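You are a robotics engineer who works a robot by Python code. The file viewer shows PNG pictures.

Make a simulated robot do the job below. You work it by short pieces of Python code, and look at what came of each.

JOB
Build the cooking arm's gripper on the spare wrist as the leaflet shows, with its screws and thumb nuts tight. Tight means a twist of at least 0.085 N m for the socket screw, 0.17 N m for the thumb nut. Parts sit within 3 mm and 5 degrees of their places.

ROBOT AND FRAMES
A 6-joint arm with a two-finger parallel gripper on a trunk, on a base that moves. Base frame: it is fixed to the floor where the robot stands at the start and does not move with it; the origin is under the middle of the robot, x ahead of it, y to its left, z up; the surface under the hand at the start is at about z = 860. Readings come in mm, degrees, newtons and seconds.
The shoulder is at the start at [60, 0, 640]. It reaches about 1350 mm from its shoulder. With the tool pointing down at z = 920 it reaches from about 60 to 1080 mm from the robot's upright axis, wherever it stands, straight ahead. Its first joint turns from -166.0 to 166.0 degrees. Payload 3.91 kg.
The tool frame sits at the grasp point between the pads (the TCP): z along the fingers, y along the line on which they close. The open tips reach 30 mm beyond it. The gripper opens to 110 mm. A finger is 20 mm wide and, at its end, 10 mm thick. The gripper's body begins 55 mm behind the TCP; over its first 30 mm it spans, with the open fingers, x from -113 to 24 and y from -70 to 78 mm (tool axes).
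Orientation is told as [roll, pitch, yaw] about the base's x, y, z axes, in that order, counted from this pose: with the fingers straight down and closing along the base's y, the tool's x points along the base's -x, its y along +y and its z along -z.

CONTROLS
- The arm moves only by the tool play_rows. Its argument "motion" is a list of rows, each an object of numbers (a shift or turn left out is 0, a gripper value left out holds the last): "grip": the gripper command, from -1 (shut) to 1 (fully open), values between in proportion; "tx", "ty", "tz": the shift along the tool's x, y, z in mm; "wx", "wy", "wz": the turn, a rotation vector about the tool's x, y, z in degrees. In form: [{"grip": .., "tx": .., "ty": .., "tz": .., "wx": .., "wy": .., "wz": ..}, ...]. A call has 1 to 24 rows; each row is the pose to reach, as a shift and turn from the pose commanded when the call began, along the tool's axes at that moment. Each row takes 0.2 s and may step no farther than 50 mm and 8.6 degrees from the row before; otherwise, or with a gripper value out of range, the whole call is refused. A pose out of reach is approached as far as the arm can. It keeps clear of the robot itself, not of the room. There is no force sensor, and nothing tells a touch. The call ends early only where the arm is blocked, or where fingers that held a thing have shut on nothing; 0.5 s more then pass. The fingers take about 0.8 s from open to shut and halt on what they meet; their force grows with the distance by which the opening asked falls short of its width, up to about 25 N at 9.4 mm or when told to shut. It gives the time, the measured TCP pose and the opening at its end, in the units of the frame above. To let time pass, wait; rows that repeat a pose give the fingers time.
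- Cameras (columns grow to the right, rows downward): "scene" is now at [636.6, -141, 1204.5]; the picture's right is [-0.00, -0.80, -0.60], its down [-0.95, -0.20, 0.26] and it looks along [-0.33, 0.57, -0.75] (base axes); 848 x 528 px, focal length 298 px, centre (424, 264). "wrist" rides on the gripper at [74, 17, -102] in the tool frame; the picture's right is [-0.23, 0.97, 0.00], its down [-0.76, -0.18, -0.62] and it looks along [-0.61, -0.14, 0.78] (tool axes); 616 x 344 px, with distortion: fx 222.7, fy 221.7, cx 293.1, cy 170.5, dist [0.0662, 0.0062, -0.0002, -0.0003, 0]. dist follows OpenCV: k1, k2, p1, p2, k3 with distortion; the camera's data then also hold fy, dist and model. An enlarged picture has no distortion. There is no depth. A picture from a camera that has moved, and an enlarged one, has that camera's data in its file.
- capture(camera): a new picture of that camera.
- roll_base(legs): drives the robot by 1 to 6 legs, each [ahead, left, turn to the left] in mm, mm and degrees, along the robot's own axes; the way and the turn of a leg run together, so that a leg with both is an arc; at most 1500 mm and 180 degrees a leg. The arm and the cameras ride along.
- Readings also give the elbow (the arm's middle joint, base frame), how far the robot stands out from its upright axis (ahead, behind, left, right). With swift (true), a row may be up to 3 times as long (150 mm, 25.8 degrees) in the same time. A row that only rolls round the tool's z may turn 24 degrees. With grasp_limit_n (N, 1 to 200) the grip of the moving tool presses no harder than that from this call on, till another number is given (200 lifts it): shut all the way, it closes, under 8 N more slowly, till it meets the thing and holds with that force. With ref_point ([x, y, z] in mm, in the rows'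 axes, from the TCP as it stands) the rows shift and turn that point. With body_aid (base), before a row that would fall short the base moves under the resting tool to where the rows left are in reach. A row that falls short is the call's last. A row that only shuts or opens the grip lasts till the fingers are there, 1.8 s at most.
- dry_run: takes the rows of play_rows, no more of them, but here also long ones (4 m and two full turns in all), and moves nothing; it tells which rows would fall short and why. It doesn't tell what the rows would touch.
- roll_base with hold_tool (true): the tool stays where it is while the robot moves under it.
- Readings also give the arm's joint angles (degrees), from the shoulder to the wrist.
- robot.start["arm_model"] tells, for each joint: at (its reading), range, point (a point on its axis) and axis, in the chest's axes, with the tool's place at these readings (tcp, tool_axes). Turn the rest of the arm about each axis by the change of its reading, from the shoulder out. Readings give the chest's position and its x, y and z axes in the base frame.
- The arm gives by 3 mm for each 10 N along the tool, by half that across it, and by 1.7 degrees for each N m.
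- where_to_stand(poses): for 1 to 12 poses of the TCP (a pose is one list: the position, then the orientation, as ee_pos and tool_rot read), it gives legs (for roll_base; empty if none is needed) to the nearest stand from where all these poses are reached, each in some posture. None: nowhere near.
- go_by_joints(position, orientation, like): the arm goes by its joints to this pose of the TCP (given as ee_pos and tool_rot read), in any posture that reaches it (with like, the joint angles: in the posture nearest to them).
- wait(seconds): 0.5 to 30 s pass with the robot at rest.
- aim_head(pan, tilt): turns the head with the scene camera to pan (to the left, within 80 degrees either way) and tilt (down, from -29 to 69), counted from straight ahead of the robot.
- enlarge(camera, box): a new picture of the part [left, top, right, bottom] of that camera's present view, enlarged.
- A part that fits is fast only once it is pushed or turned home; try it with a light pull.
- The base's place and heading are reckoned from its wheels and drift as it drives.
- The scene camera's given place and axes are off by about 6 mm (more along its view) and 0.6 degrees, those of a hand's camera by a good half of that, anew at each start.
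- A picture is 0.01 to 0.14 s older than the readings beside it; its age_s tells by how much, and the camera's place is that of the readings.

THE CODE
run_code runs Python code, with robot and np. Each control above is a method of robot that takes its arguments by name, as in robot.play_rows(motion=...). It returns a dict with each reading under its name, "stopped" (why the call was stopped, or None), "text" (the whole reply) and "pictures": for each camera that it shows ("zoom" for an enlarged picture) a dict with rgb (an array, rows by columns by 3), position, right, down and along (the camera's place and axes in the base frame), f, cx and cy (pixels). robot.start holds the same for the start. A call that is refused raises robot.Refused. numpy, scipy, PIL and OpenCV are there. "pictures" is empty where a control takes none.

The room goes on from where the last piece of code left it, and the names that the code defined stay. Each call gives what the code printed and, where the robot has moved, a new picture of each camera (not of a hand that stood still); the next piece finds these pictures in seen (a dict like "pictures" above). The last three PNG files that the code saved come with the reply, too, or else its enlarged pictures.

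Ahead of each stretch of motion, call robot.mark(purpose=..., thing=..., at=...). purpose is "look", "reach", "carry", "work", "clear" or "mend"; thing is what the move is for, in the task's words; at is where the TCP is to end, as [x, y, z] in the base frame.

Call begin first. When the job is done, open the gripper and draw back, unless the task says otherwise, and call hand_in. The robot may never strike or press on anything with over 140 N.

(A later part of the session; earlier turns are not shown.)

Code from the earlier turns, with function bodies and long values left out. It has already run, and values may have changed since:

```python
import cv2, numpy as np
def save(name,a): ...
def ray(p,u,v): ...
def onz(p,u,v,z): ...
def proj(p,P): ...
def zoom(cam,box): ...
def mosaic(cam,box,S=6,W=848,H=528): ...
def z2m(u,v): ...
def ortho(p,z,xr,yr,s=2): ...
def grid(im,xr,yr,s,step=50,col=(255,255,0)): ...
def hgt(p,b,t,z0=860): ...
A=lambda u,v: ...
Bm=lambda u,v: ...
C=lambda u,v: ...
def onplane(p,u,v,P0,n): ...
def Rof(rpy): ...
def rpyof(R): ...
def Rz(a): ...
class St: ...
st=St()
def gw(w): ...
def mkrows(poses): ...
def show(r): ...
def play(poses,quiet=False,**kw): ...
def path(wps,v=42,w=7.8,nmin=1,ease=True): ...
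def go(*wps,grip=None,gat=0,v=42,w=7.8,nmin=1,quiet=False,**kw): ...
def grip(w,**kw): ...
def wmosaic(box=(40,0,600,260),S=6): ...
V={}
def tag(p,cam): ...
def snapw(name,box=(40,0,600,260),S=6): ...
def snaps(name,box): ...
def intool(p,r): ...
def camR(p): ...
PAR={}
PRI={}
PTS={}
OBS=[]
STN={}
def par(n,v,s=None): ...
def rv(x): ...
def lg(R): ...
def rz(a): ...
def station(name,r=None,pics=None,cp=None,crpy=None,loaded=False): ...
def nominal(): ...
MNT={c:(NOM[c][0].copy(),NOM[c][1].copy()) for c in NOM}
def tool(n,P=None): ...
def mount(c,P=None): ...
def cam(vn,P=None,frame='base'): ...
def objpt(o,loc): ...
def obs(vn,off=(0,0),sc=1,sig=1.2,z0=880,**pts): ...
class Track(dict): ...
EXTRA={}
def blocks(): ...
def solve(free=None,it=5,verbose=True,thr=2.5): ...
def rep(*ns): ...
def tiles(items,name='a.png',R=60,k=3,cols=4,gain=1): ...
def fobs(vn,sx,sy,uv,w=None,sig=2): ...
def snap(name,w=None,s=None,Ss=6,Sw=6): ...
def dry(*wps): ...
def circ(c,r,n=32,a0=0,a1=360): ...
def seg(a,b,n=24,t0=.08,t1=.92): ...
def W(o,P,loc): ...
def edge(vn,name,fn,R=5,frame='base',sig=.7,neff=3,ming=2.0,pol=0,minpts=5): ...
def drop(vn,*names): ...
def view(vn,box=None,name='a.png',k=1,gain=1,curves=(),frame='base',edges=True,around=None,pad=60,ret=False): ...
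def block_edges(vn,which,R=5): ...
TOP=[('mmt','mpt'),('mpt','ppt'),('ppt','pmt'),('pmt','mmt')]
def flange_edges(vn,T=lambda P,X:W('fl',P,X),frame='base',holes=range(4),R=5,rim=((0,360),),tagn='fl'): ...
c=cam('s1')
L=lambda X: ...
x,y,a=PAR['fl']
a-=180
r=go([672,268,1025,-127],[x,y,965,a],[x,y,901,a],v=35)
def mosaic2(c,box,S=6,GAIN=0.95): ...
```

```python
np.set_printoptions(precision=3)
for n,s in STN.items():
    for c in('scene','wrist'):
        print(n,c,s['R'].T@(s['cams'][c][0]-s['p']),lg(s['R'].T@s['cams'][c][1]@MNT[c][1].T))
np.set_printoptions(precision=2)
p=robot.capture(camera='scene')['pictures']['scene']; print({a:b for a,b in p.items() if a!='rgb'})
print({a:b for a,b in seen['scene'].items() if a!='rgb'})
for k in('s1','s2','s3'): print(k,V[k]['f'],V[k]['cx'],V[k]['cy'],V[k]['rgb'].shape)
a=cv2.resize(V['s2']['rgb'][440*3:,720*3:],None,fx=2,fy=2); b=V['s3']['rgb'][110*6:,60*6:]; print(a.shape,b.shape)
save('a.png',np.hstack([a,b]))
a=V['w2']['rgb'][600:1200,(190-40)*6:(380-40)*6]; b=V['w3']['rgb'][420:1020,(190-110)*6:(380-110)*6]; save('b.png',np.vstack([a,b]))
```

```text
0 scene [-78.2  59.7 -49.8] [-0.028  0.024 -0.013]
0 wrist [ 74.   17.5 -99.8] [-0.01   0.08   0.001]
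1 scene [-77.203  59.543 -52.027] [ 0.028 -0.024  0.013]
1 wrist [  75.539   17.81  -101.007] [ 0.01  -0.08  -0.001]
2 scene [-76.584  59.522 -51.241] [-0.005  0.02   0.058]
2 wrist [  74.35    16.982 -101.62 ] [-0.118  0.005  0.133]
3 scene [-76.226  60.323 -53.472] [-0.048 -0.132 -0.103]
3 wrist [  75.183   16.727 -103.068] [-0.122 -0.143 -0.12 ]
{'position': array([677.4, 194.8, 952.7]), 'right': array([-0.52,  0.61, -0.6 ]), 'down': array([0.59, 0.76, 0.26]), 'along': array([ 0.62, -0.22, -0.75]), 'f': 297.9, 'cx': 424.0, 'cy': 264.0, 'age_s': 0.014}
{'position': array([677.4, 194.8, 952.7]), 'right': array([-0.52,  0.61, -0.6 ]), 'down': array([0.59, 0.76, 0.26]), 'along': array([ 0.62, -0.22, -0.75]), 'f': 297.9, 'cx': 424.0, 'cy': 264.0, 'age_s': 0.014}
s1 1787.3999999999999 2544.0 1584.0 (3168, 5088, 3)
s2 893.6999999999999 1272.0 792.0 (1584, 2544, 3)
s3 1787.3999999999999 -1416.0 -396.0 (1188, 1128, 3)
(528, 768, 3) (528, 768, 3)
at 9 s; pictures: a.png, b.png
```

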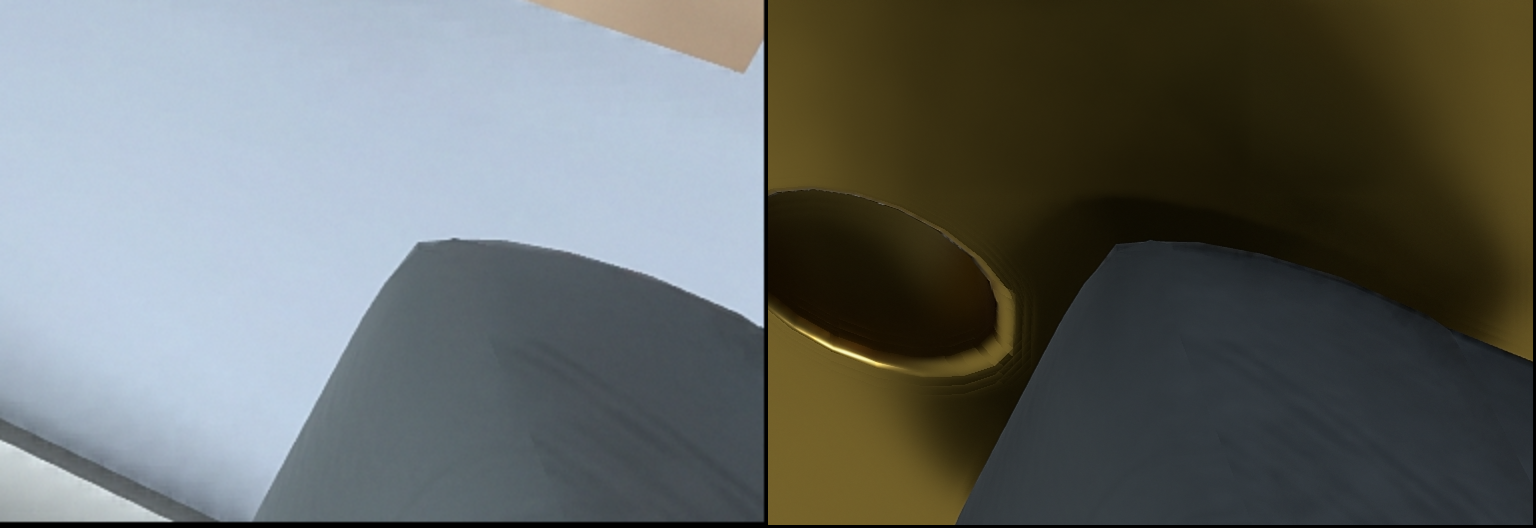

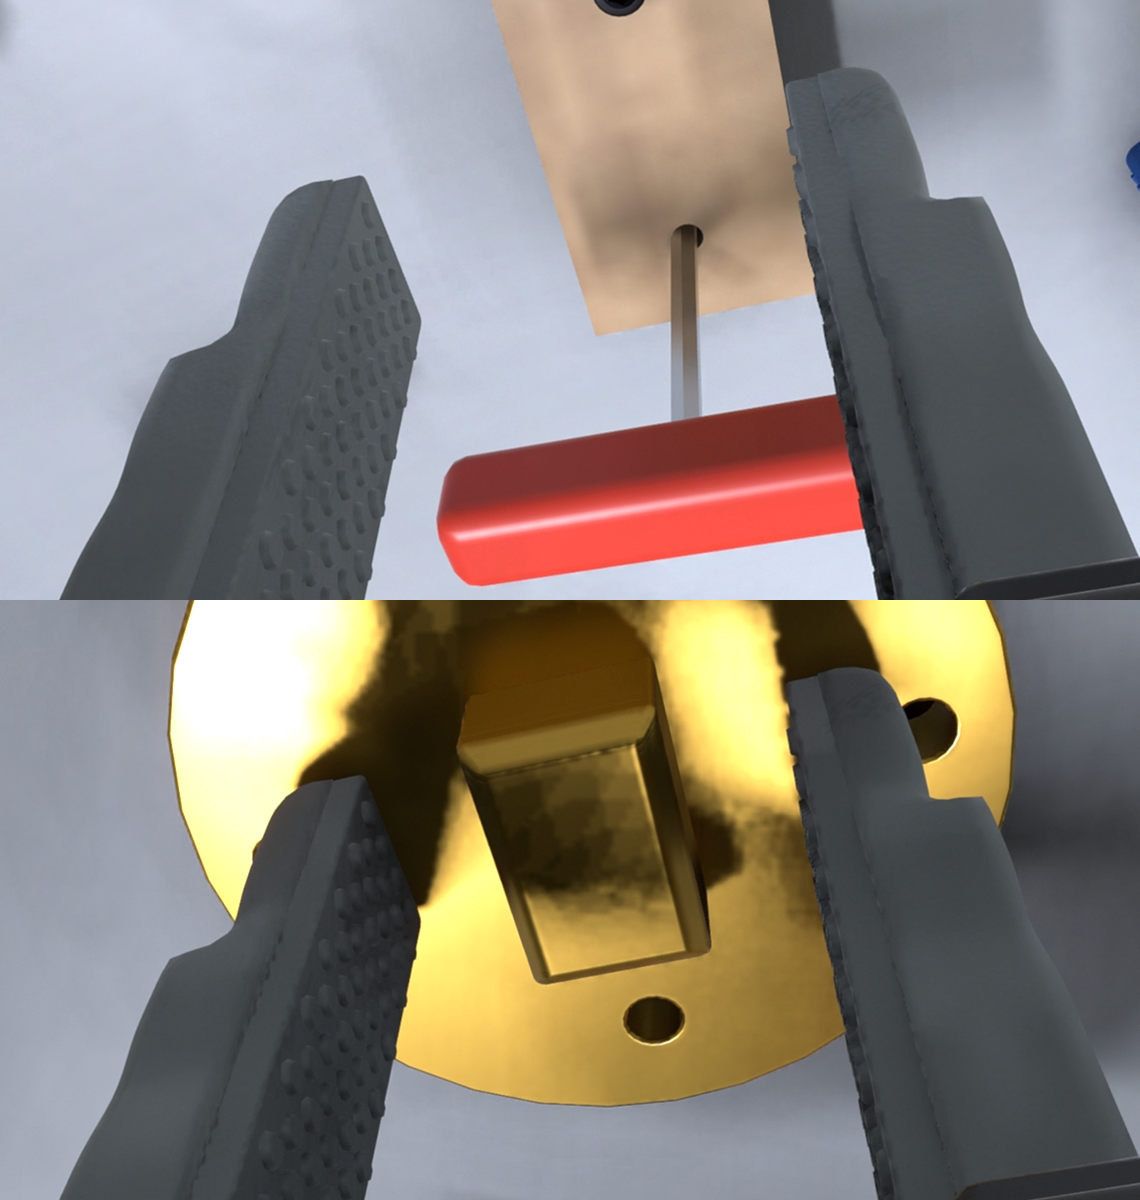

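```python
par('Dscene',np.zeros(6),[5,5,.01,.5,.5,.01]); par('Dwrist',np.zeros(6),1e-3)
def cam(vn,P=None,frame='base'):
    P=P or PAR; v=V[vn]; t,R,fs=mount(v['cam'],P)
    if frame=='base' or v['cam']=='scene':
        p,Rt=tool(v['stn'],P); t=p+Rt@t; R=Rt@R
        if v['cam']=='scene':
            d=P['Dscene']; t=t+d[:3]; R=rv(d[3:])@R
        if frame!='base': t=Rt.T@(t-p); R=Rt.T@R
    return dict(position=t,right=R[:,0],down=R[:,1],along=R[:,2],f=v['f']*fs,cx=v['cx']-.5,cy=v['cy']-.5,rgb=v['rgb'])
par('fo',[-9.7,10.6,27.6],2)
for vn,uv,w in(('s0f',(376,46),110),('s2',(720*3+209,440*3+121),43.9),('s3',(360+348,660+244),43.9)):
    EXTRA[('fo',vn)]=lambda P,vn=vn,uv=uv,w=w:(proj(cam(vn,P,'tool'),P['fo']+[0,w/2,0])-np.array(uv))/4
drop('s2','blk','fl'); solve(it=8)
for R in(5,3):
    flange_edges('s2',R=R); block_edges('s2',TOP,R); block_edges('w2',TOP,R); flange_edges('w3',holes=(0,2),R=R,rim=((-100,100),(150,200))); solve()
rep('S0','S1','S2','S3','Cscene','Dscene','Cwrist','fing','fo','zt','fl','fld','flr','wr','wrd'); print([PRI['S%d'%i][0] for i in range(4)])
p,R=tool('3'); print(R.T@(W('fl',PAR,[0,0,9])-p))
```

```text
rms 0.64 bad: []
rms 0.79 bad: []
rms 0.66 bad: []
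S0 [ 0.67  0.12 -1.21 -0.02  0.04 -0.01] +- [0.31 0.26 0.29 0.05 0.05 0.04]
S1 [-1.02 -0.28 -0.33  0.18  0.05  0.18] +- [0.25 0.23 0.21 0.05 0.05 0.04]
S2 [-0.85  0.21 -0.96 -0.2   0.17  0.22] +- [0.23 0.24 0.23 0.06 0.06 0.04]
S3 [-1.34  0.4  -0.29  0.14 -0.07  0.12] +- [0.29 0.27 0.26 0.07 0.07 0.06]
Cscene [ 7.96  5.89  2.69  0.27 -0.18  0.37  0.06] +- [0.29 0.26 0.43 0.07 0.07 0.07 0.08]
Dscene [-0.45  1.69 -0.   -0.02  0.09 -0.  ] +- [0.22 0.18 0.01 0.06 0.07 0.01]
Cwrist [-4.42  2.28  2.31  0.11 -0.1   0.19  0.  ] +- [0.32 0.29 0.44 0.06 0.07 0.07 0.09]
fing [ 9.71  0.87 29.98  0.16 -0.07] +- [0.11 0.14 0.2  0.23 0.17]
fo [-8.22 10.65 28.88] +- [0.55 0.29 0.72]
zt [859.35] +- [0.46]
fl [697.46 290.46  40.18] +- [0.3  0.26 0.09]
fld [32.   36.    9.32] +- [0.03 0.03 0.14]
flr [45.74  3.54  3.49] +- [0.06 0.03 0.05]
wr [390.43 390.11  10.67] +- [0.6  0.72 0.22]
wrd [82.18  7.94] +- [0.51 0.21]
[array([ 0.59,  0.05, -1.13, -0.01,  0.06,  0.  ]), array([-1.08, -0.09, -0.77,  0.18,  0.05,  0.19]), array([-0.47, -0.06, -0.66, -0.2 ,  0.15,  0.23]), array([-1.59,  0.55, -0.24,  0.14, -0.05,  0.1 ])]
[ 0.27  0.17 32.37]
at 9 s; pictures: none, as the robot has not moved
```

```python
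r=grip(0,grasp_limit_n=200)
robot.mark(purpose='carry',thing='coupling flange',at=[390,390,983])
x,y=st.p[:2];a=st.rpy[2]
r=go([x,y,960,a],[660,270,1035,-137],[570,265,1050,-130],[495,305,1050,-122],v=35)
snap('4',w=(0,0,400,215),s=(380,100,848,528),Ss=3)
view('w4',k=.75)
```

```text
t 9.4 pos [696.3, 290.2, 900.0] rot [-0.1, 0.1, -139.7] w 19.5 j6 164.1 | cmd [698.45 289.93 901.  ] [   0.      0.   -139.73] d [-2.15  0.27 -1.  ] 
t 12.0 pos [495.9, 306.3, 1050.4] rot [0.3, 0.0, -122.3] w 19.5 j6 157.6 | cmd [ 495.  305. 1050.] [   0.    0. -122.] d [0.9 1.3 0.4] 
station 4 [-0.24  1.16 -0.09 -0.12 -0.22 -0.27]
a.png w4 off (0, 0) k 0.75 (968, 1800, 3)
at 12 s; pictures: scene, wrist, a.png
```

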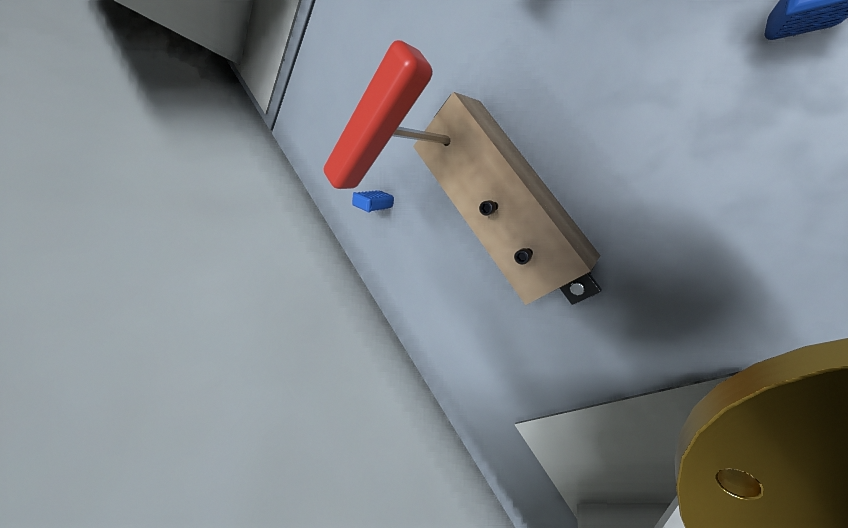

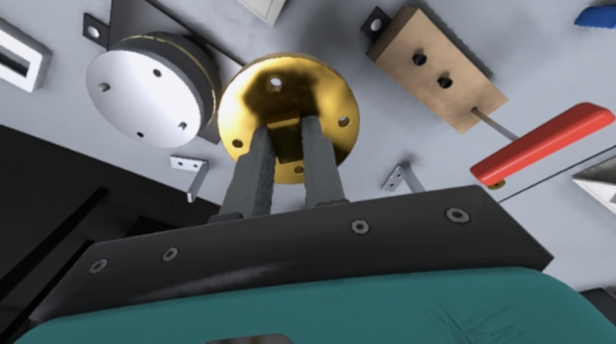

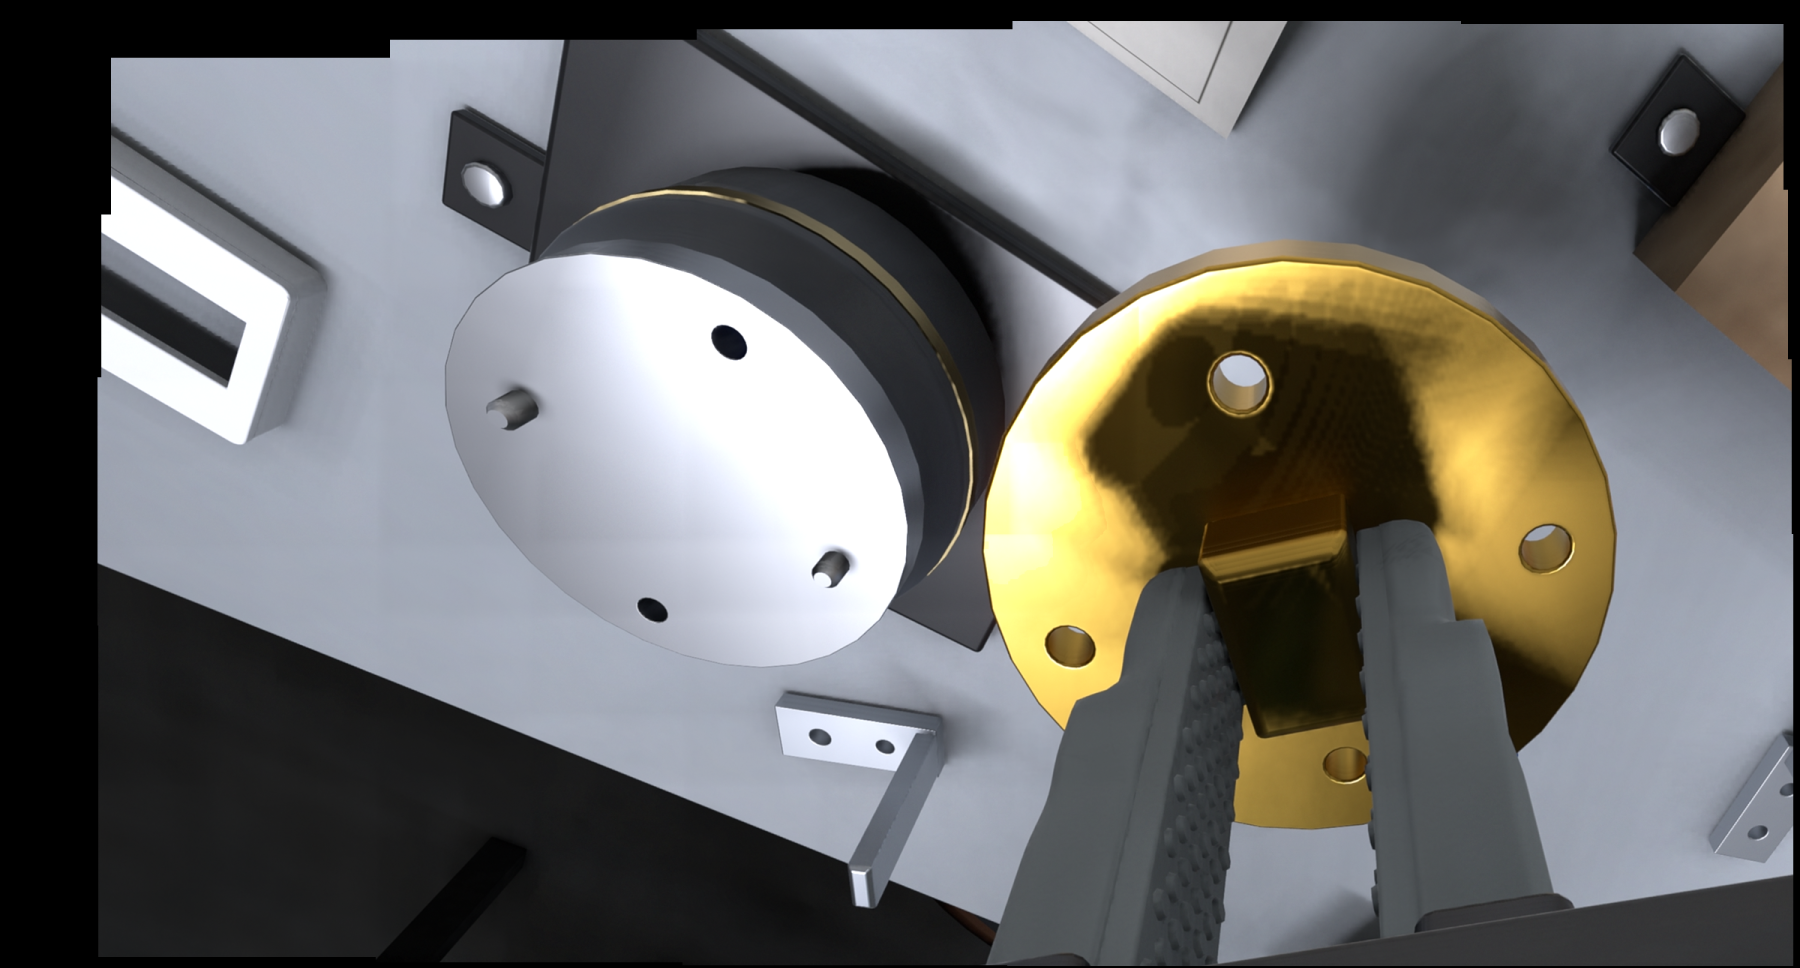

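```python
V['w4b']=tag(mosaic2('wrist',(350,0,616,200)),'wrist'); V['w4b']['stn']='4'
obs('w4',(0,0),.75,Wp=(729,342.5),Wm=(652.5,610),Pp=(497,418),Pm=(821,580),bolt3=(482.5,185),bolt4=(1680,132.5),f2o=(820,737),f2i=(885,746.5),f1o=(1757.5,832))
obs('s4',(0,0),1,sig=2,bolt4=((577-380)*3,(289-100)*3))
solve(['S4','Xbolt3','Xbolt4','Xf2o','Xf2i'])
par('wrr',[45.8,3.3])
def wrist_edges(vn,holes=(1,-1),rim=((0,360),),R=5):
    for s in holes: edge(vn,'wrh%d'%s,lambda P,s=s:W('wr',P,circ([s*P['fld'][1],0,P['wrd'][0]-.1],P['wrr'][1],24)),R,neff=3)
    for j,(a0,a1) in enumerate(rim): edge(vn,'wrrim%d'%j,lambda P,a0=a0,a1=a1:W('wr',P,circ([0,0,P['wrd'][0]-.1],P['wrr'][0],int((a1-a0)/4),a0,a1)),R,neff=8*(a1-a0)/360,sig=1)
def held(n): 
    return lambda P,X: P[n][:3]+np.array(X,float)@(rv(P[n][3:])@HR[n]).T
HR={}
def hold(n,o,stn,sig=(1,1,1,1,1,1)):
    p,R=tool(stn); HR[n]=R.T@rz(PAR[o][2]); par(n,np.r_[R.T@(W(o,PAR,[0,0,0])-p),0,0,0],sig)
hold('Hfl','fl','3',(1,1,1,.5,.5,1))
for R in (8,4):
    for vn in('s0','s1','w4'): wrist_edges(vn,R=R)
    for vn in('s4','w4b'): block_edges(vn,TOP,R)
    flange_edges('w4',held('Hfl'),'tool',R=R,rim=((-125,110),(170,195)))
    solve()
rep('S4','Cscene','Dscene','Cwrist','zt','wr','wrd','wrr','Hfl','Xbolt2','Xbolt3','Xbolt4'); print(PRI['Hfl'][0])
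c=cam('s3')
for q in((625,362),(375,485),(210,628),(117,785),(86,945)):
    X=L(onz(c,*q,PAR['zt'][0]+8.8)); print(np.hypot(*X[:2]).round(2),np.degrees(np.arctan2(X[1],X[0])).round(1))
view('w4',(550,280,2200,1150)); view('w4b',name='b.png')
```

```text
rms 0.72 bad: []
rms 0.93 bad: []
rms 0.74 bad: []
S4 [-0.66  1.13 -0.47 -0.17 -0.17 -0.3 ] +- [0.23 0.23 0.2  0.05 0.05 0.04]
Cscene [ 7.75  5.86  2.52  0.31 -0.18  0.4   0.02] +- [0.26 0.23 0.39 0.06 0.06 0.07 0.07]
Dscene [-0.51  1.6  -0.    0.    0.03 -0.  ] +- [0.19 0.14 0.01 0.04 0.05 0.01]
Cwrist [-4.31  2.36  2.43  0.13 -0.2   0.23  0.  ] +- [0.29 0.25 0.4  0.05 0.06 0.07 0.08]
zt [859.82] +- [0.42]
wr [390.66 390.54  10.58] +- [0.36 0.37 0.1 ]
wrd [81.98  7.93] +- [0.23 0.13]
wrr [45.73  3.15] +- [0.06 0.04]
Hfl [-0.36 -0.11 41.91 -0.11  0.18  0.04] +- [0.24 0.18 0.41 0.22 0.26 0.13]
Xbolt2 [405.91 309.9  867.03] +- [0.63 0.65 0.9 ]
Xbolt3 [383.31 466.08 879.98] +- [49.58 33.23 80.24]
Xbolt4 [586.06 271.45 867.74] +- [0.33 0.37 1.07]
[ 0.25  0.18 41.37  0.    0.    0.  ]
45.69 -123.8
45.79 -112.5
45.82 -101.1
45.84 -89.7
45.88 -78.8
a.png w4 off (550, 280) k 1 (870, 1650, 3)
b.png w4b off (0, 0) k 1 (1200, 1596, 3)
at 12 s; pictures: a.png, b.png
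```

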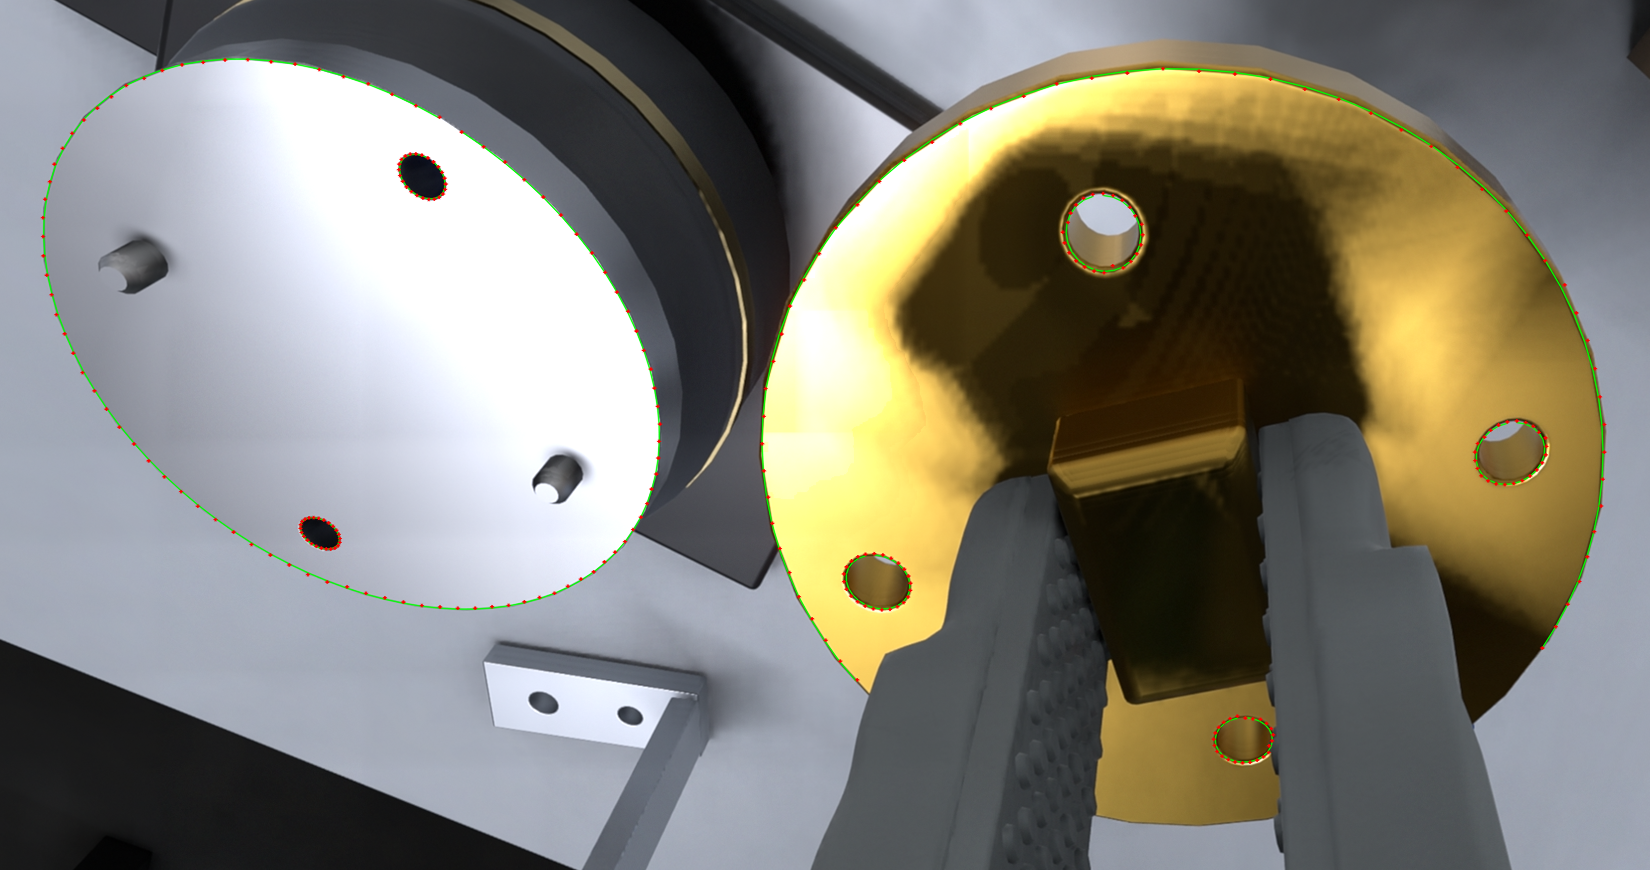

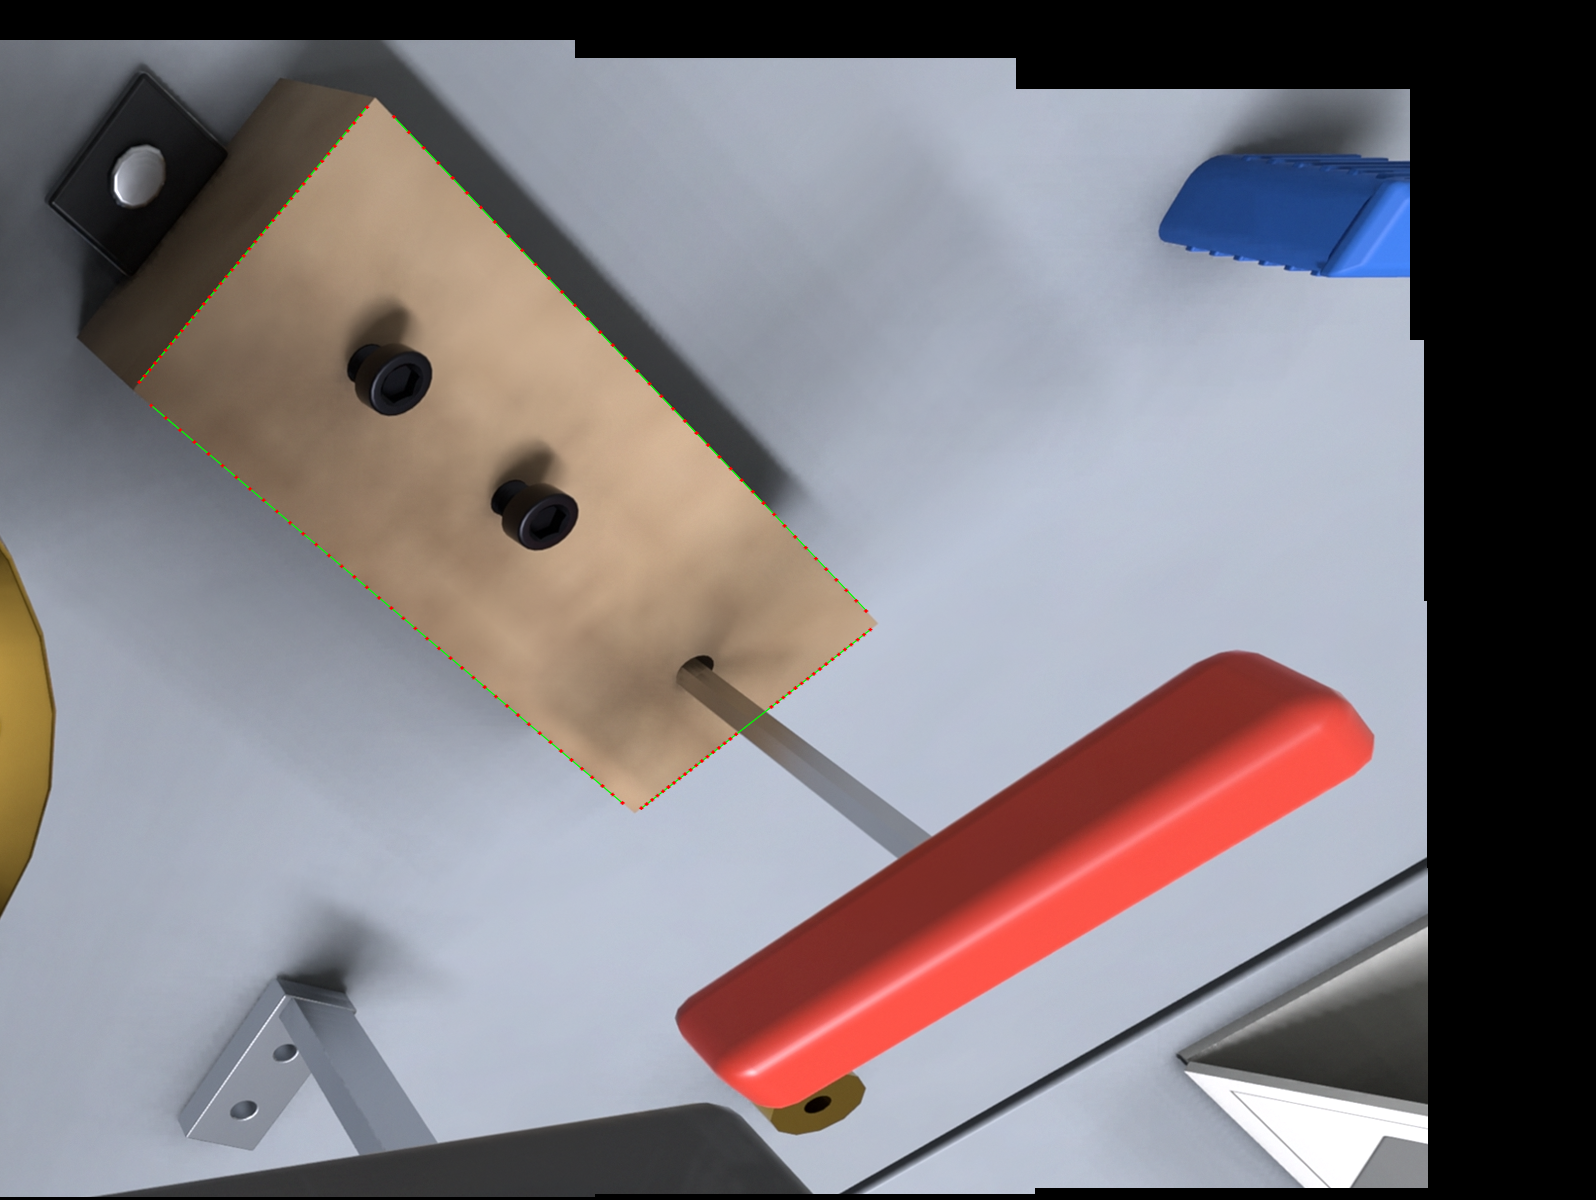

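```python
obs('w4b',f1i=(285.5,1053),f1o=(244,1110),nut1=(818,1104),scr2=(400,381),scr1=(546,520),Bppb=(280,78),Bmpb=(78,337))
obs('s1',(2800,1950),f2o=(134.5,812))
par('wbolt',[82,8],2)
PTS['bolt2']=objpt('wr',lambda P:[0,-P['wbolt'][0],P['wbolt'][1]]); PTS['bolt3']=objpt('wr',lambda P:[0,P['wbolt'][0],P['wbolt'][1]])
EXTRA['yawtie']=lambda P:np.array([(P['wr'][2]-P['blk'][2])/.05])
solve(); rep('wr','wbolt','Xnut1','Xf2o')
def toolfor(h,pos,yaw,tilt=False):
    Rh=rv(PAR[h][3:])@HR[h]; R=rz(yaw)@Rh.T; rpy=rpyof(R)
    if not tilt: rpy[:2]=0; R=Rof(rpy)
    rpy[2]+=360*np.round((st.rpy[2]-rpy[2])/360)
    return np.r_[np.array(pos)-R@PAR[h][:3],rpy]
q=toolfor('Hfl',W('wr',PAR,[0,0,82+12]),PAR['wr'][2]+90); print(q)
r=go([425,362,1030,-90],q,v=30)
snap('5',w=(110,0,520,215),s=(300,0,848,528),Ss=3)
view('w5',k=.75); view('s5',name='b.png',k=.75)
```

```text
rms 0.74 bad: []
wr [390.67 390.55  10.62] +- [0.36 0.36 0.07]
wbolt [82.18  7.34] +- [0.16 0.32]
Xnut1 [594.21 -43.25 877.63] +- [0.35 0.34 0.56]
Xf2o [275.65 331.83 867.82] +- [0.72 0.52 0.75]
[390.71 390.92 995.72   0.     0.   -79.12]
t 14.0 pos [390.3, 391.5, 993.9] rot [0.0, 0.0, -79.2] w 19.5 j6 129.1 | cmd [390.71 390.92 995.72] [  0.     0.   -79.12] d [-0.41  0.58 -1.82] 
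station 5 [-0.23  1.06 -1.06  0.   -0.03 -0.05]
a.png w5 off (0, 0) k 0.75 (968, 1845, 3)
b.png s5 off (0, 0) k 0.75 (1188, 1233, 3)
at 14 s; pictures: scene, wrist, a.png, b.png
```

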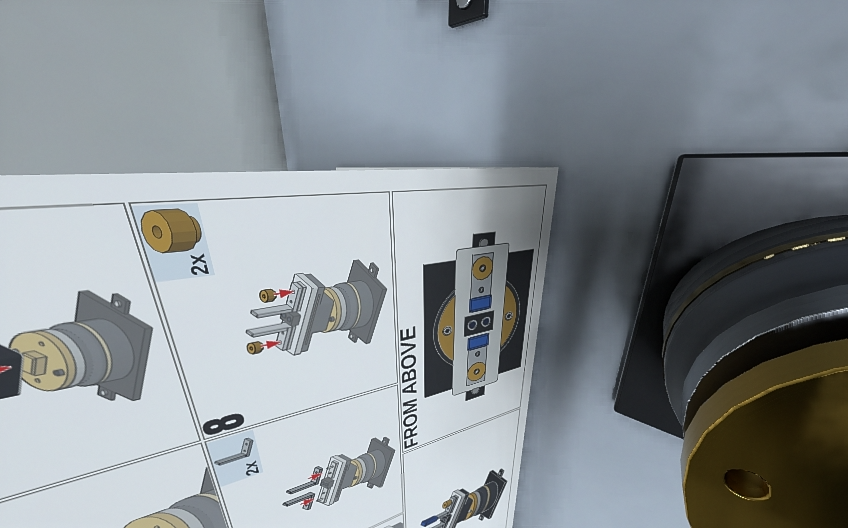

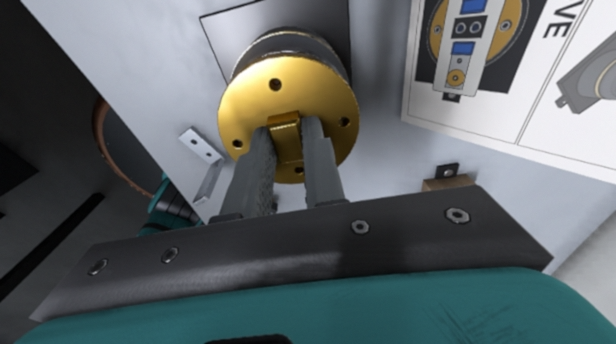

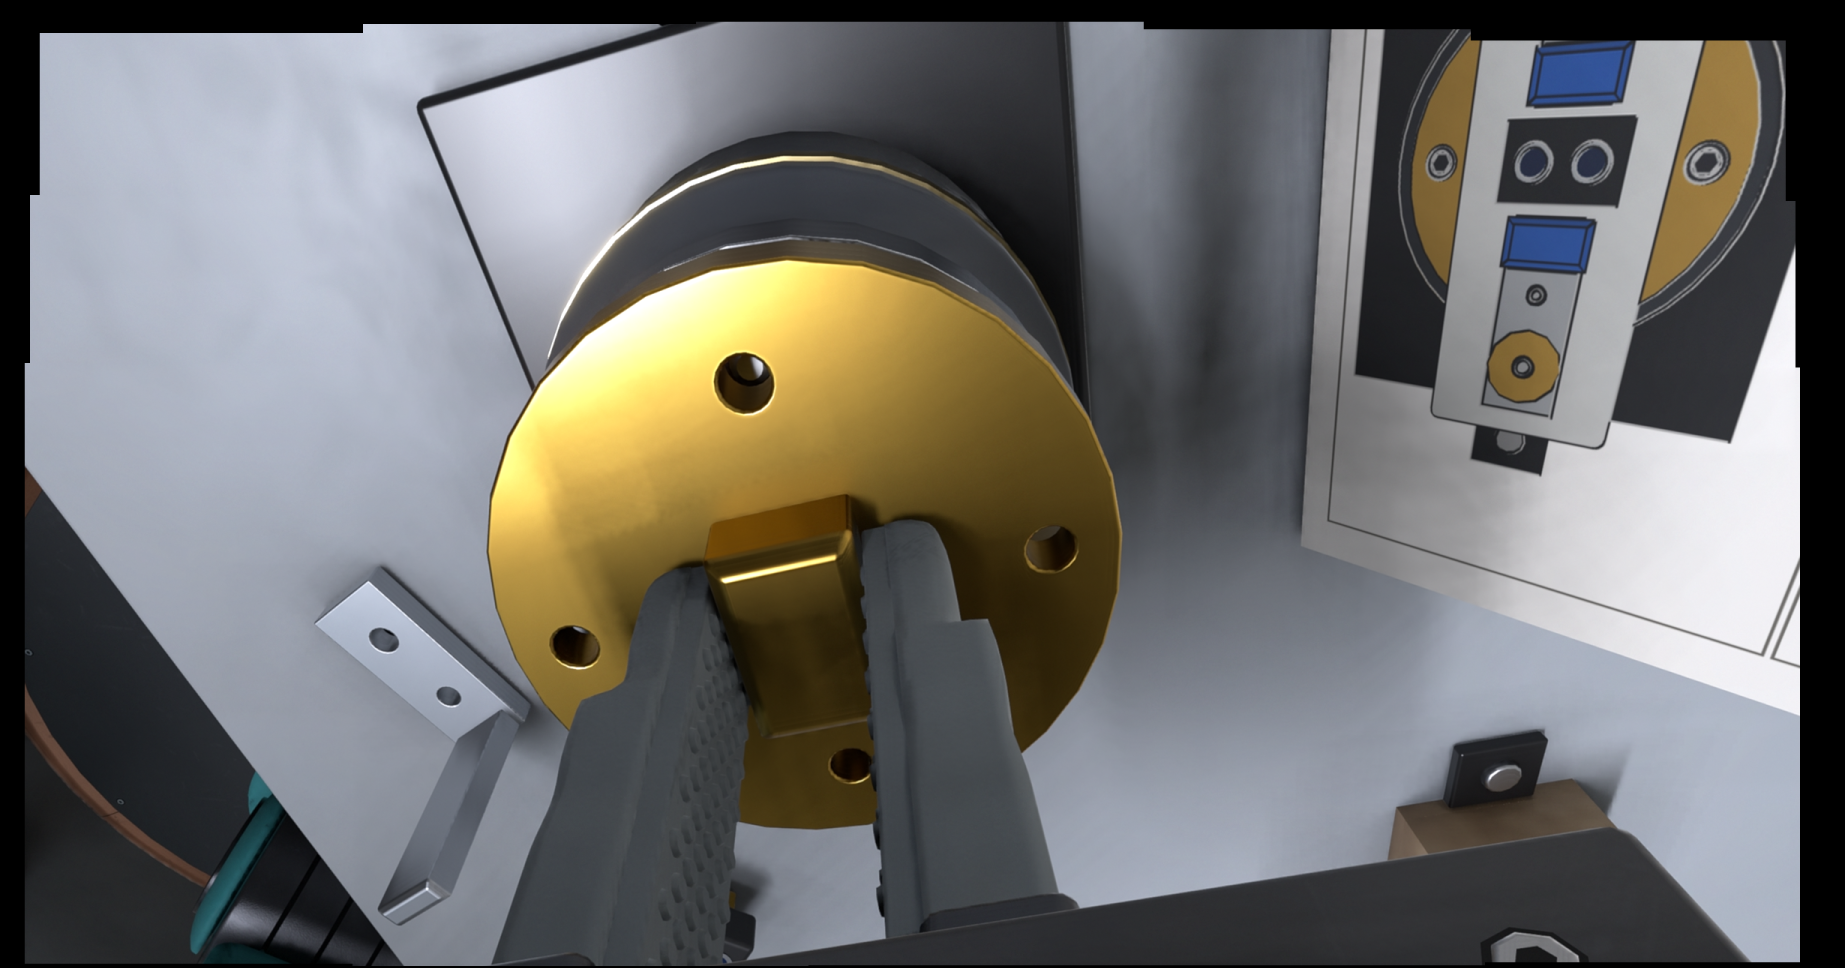

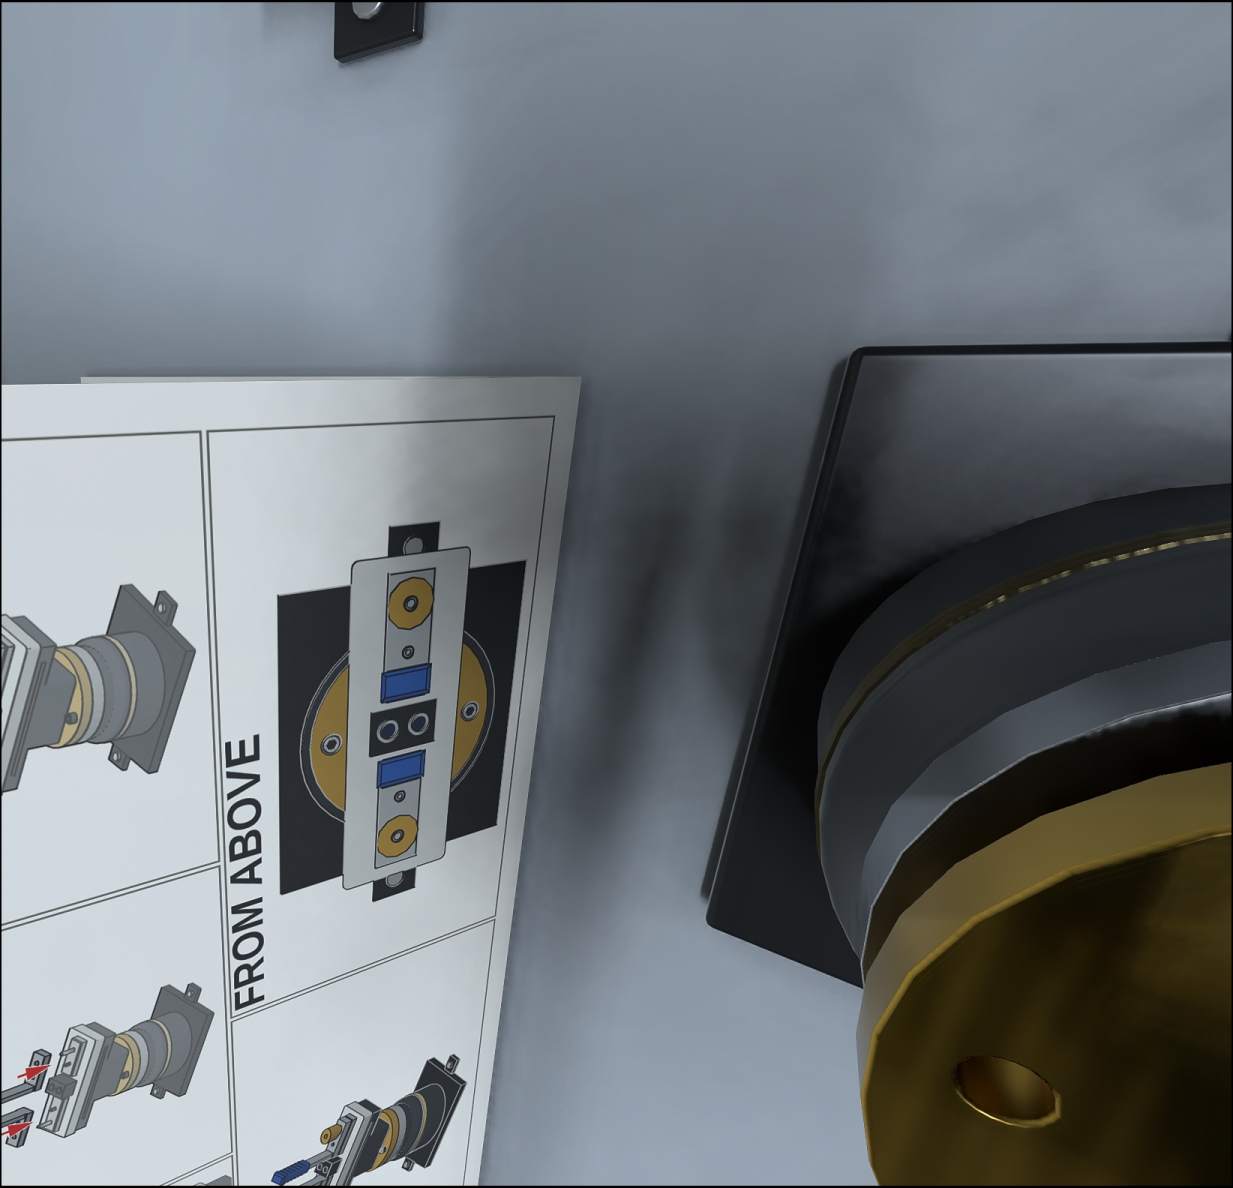

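```python
V['s5L']=tag(mosaic2('scene',(0,160,570,528),4),'scene'); V['s5L']['stn']='5'
obs('w5',(0,0),.75,f2o=(384,640),f2i=(448.5,696),bolt4=(1504,778.5),Bmpt=(1397,807),Bppt=(1573,779),lc=(1328.5,521))
obs('w4',(0,0),.75,lc=(1200,102)); obs('s5',(0,0),.75,lc=(554,416))
solve(['S5','Xlc','Xf2i'])
def poly(c,r,N,a0,a1,n,ph=0):
    a=np.linspace(a0,a1,n,endpoint=False); st_=360/N; rr=r*np.cos(np.radians(st_/2))/np.cos(np.radians((a-ph)%st_-st_/2)); a=np.radians(a)
    return np.array(c,float)+np.stack([rr*np.cos(a),rr*np.sin(a),0*a],1)
def sil(X,r,cpos,hint):
    t=X[-1]-X[0]; n=np.cross(t,X[0]-cpos); n/=np.linalg.norm(n)
    return X+r*n*np.sign(n@hint)
par('plate',[60,70,10,1.5],[3,3,1,.3])
def plate_edges(vn,which,R=5):
    cp=cam(vn)['position']; Rw=rz(PAR['wr'][2])
    for k,(ax,s,t0,t1) in enumerate(which):
        def fn(P,ax=ax,s=s,t0=t0,t1=t1):
            a,b,h,r_=P['plate']; a-=r_;b-=r_;h-=r_
            A,B=([s*a,-b,h],[s*a,b,h]) if ax=='v' else ([-a,s*b,h],[a,s*b,h])
            return sil(W('wr',P,seg(A,B,24,t0,t1)),r_,cp,Rw@np.array([s,0,1] if ax=='v' else [0,s,1]))
        edge(vn,'plate%d'%k,fn,R,sig=.7)
def wrist_edges(vn,holes=(1,-1),rim=((0,360),),R=5):
    for s in holes: edge(vn,'wrh%d'%s,lambda P,s=s:W('wr',P,circ([s*P['fld'][1],0,P['wrd'][0]-.1],P['wrr'][1],24)),R,neff=3)
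    for j,(a0,a1) in enumerate(rim): edge(vn,'wrrim%d'%j,lambda P,a0=a0,a1=a1:W('wr',P,poly([0,0,P['wrd'][0]-.1],P['wrr'][0],32,a0,a1,int((a1-a0)/2.5))),R,neff=max(2,8*(a1-a0)/360),sig=1)
for R in(8,4):
    plate_edges('s1',[('u',1,.65,.97),('v',-1,.03,.35)],R); plate_edges('s0',[('u',1,.8,.97),('v',-1,.03,.5)],R)
    plate_edges('w4',[('u',1,.5,.85),('v',-1,.02,.2)],R); plate_edges('w5',[('v',-1,.62,.98),('v',1,.35,.9),('u',1,.03,.4)],R); plate_edges('s5',[('u',1,.75,.97),('u',-1,.72,.97)],R)
    for vn in('s0','s1','w4'): wrist_edges(vn,R=4)
    wrist_edges('s5',(),((-55,0),),R)
    solve()
flange_edges('w5',held('Hfl'),'tool',R=4,rim=((-125,110),(170,195))); solve()
rep('S5','plate','wr','Hfl','zt','Xlc')
def rel(h,stn,o='wr',yaw0=0):
    p,R=tool(stn); Rh=rz(-PAR[o][2])@R@rv(PAR[h][3:])@HR[h]; X=rz(-PAR[o][2])@(p+R@PAR[h][:3]-W(o,PAR,[0,0,0]))
    e=lg(Rh@rz(-yaw0)); print('rel (v,u,z)',X,'rot',e); return X,e
rel('Hfl','5',yaw0=90)
view('w5',(520,20,1550,700),k=1.5,curves=[W('wr',PAR,circ([0,32,90],1.7,30)),W('wr',PAR,poly([0,0,82],45.9,32,30,150,120))]); view('s5',(900,420,1644,1584),name='b.png')
```

```text
rms 43.97 bad: [(('w5', 'Bmpt'), array([ 69.4, 103.7])), (('w5', 'Bppt'), array([ 93.6, 102.4]))]
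rms 9.43 bad: [(('w5', 'Bmpt'), array([ 69. , 103.9])), (('w5', 'Bppt'), array([ 93.3, 102.6]))]
rms 9.43 bad: [(('w5', 'Bmpt'), array([ 69.1, 103.9])), (('w5', 'Bppt'), array([ 93.4, 102.6]))]
rms 9.31 bad: [(('w5', 'Bmpt'), array([ 69.1, 103.9])), (('w5', 'Bppt'), array([ 93.3, 102.6]))]
S5 [ 0.04  1.11 -1.09  0.01 -0.05 -0.06] +- [0.23 0.22 0.22 0.06 0.05 0.05]
plate [59.81 69.85  9.78  1.51] +- [0.07 0.06 0.25 0.28]
wr [390.44 390.36  10.65] +- [0.29 0.31 0.06]
Hfl [-0.35 -0.12 41.94 -0.05  0.18 -0.05] +- [0.23 0.17 0.4  0.17 0.2  0.1 ]
zt [859.67] +- [0.41]
Xlc [511.22 356.86 871.47] +- [0.29 0.28 0.59]
rel (v,u,z) [ 0.53  1.23 93.01] rot [ 0.03 -0.16  0.  ]
a.png w5 off (520, 20) k 1.5 (1020, 1545, 3)
b.png s5 off (900, 420) k 1 (1164, 744, 3)
at 14 s; pictures: a.png, b.png
```

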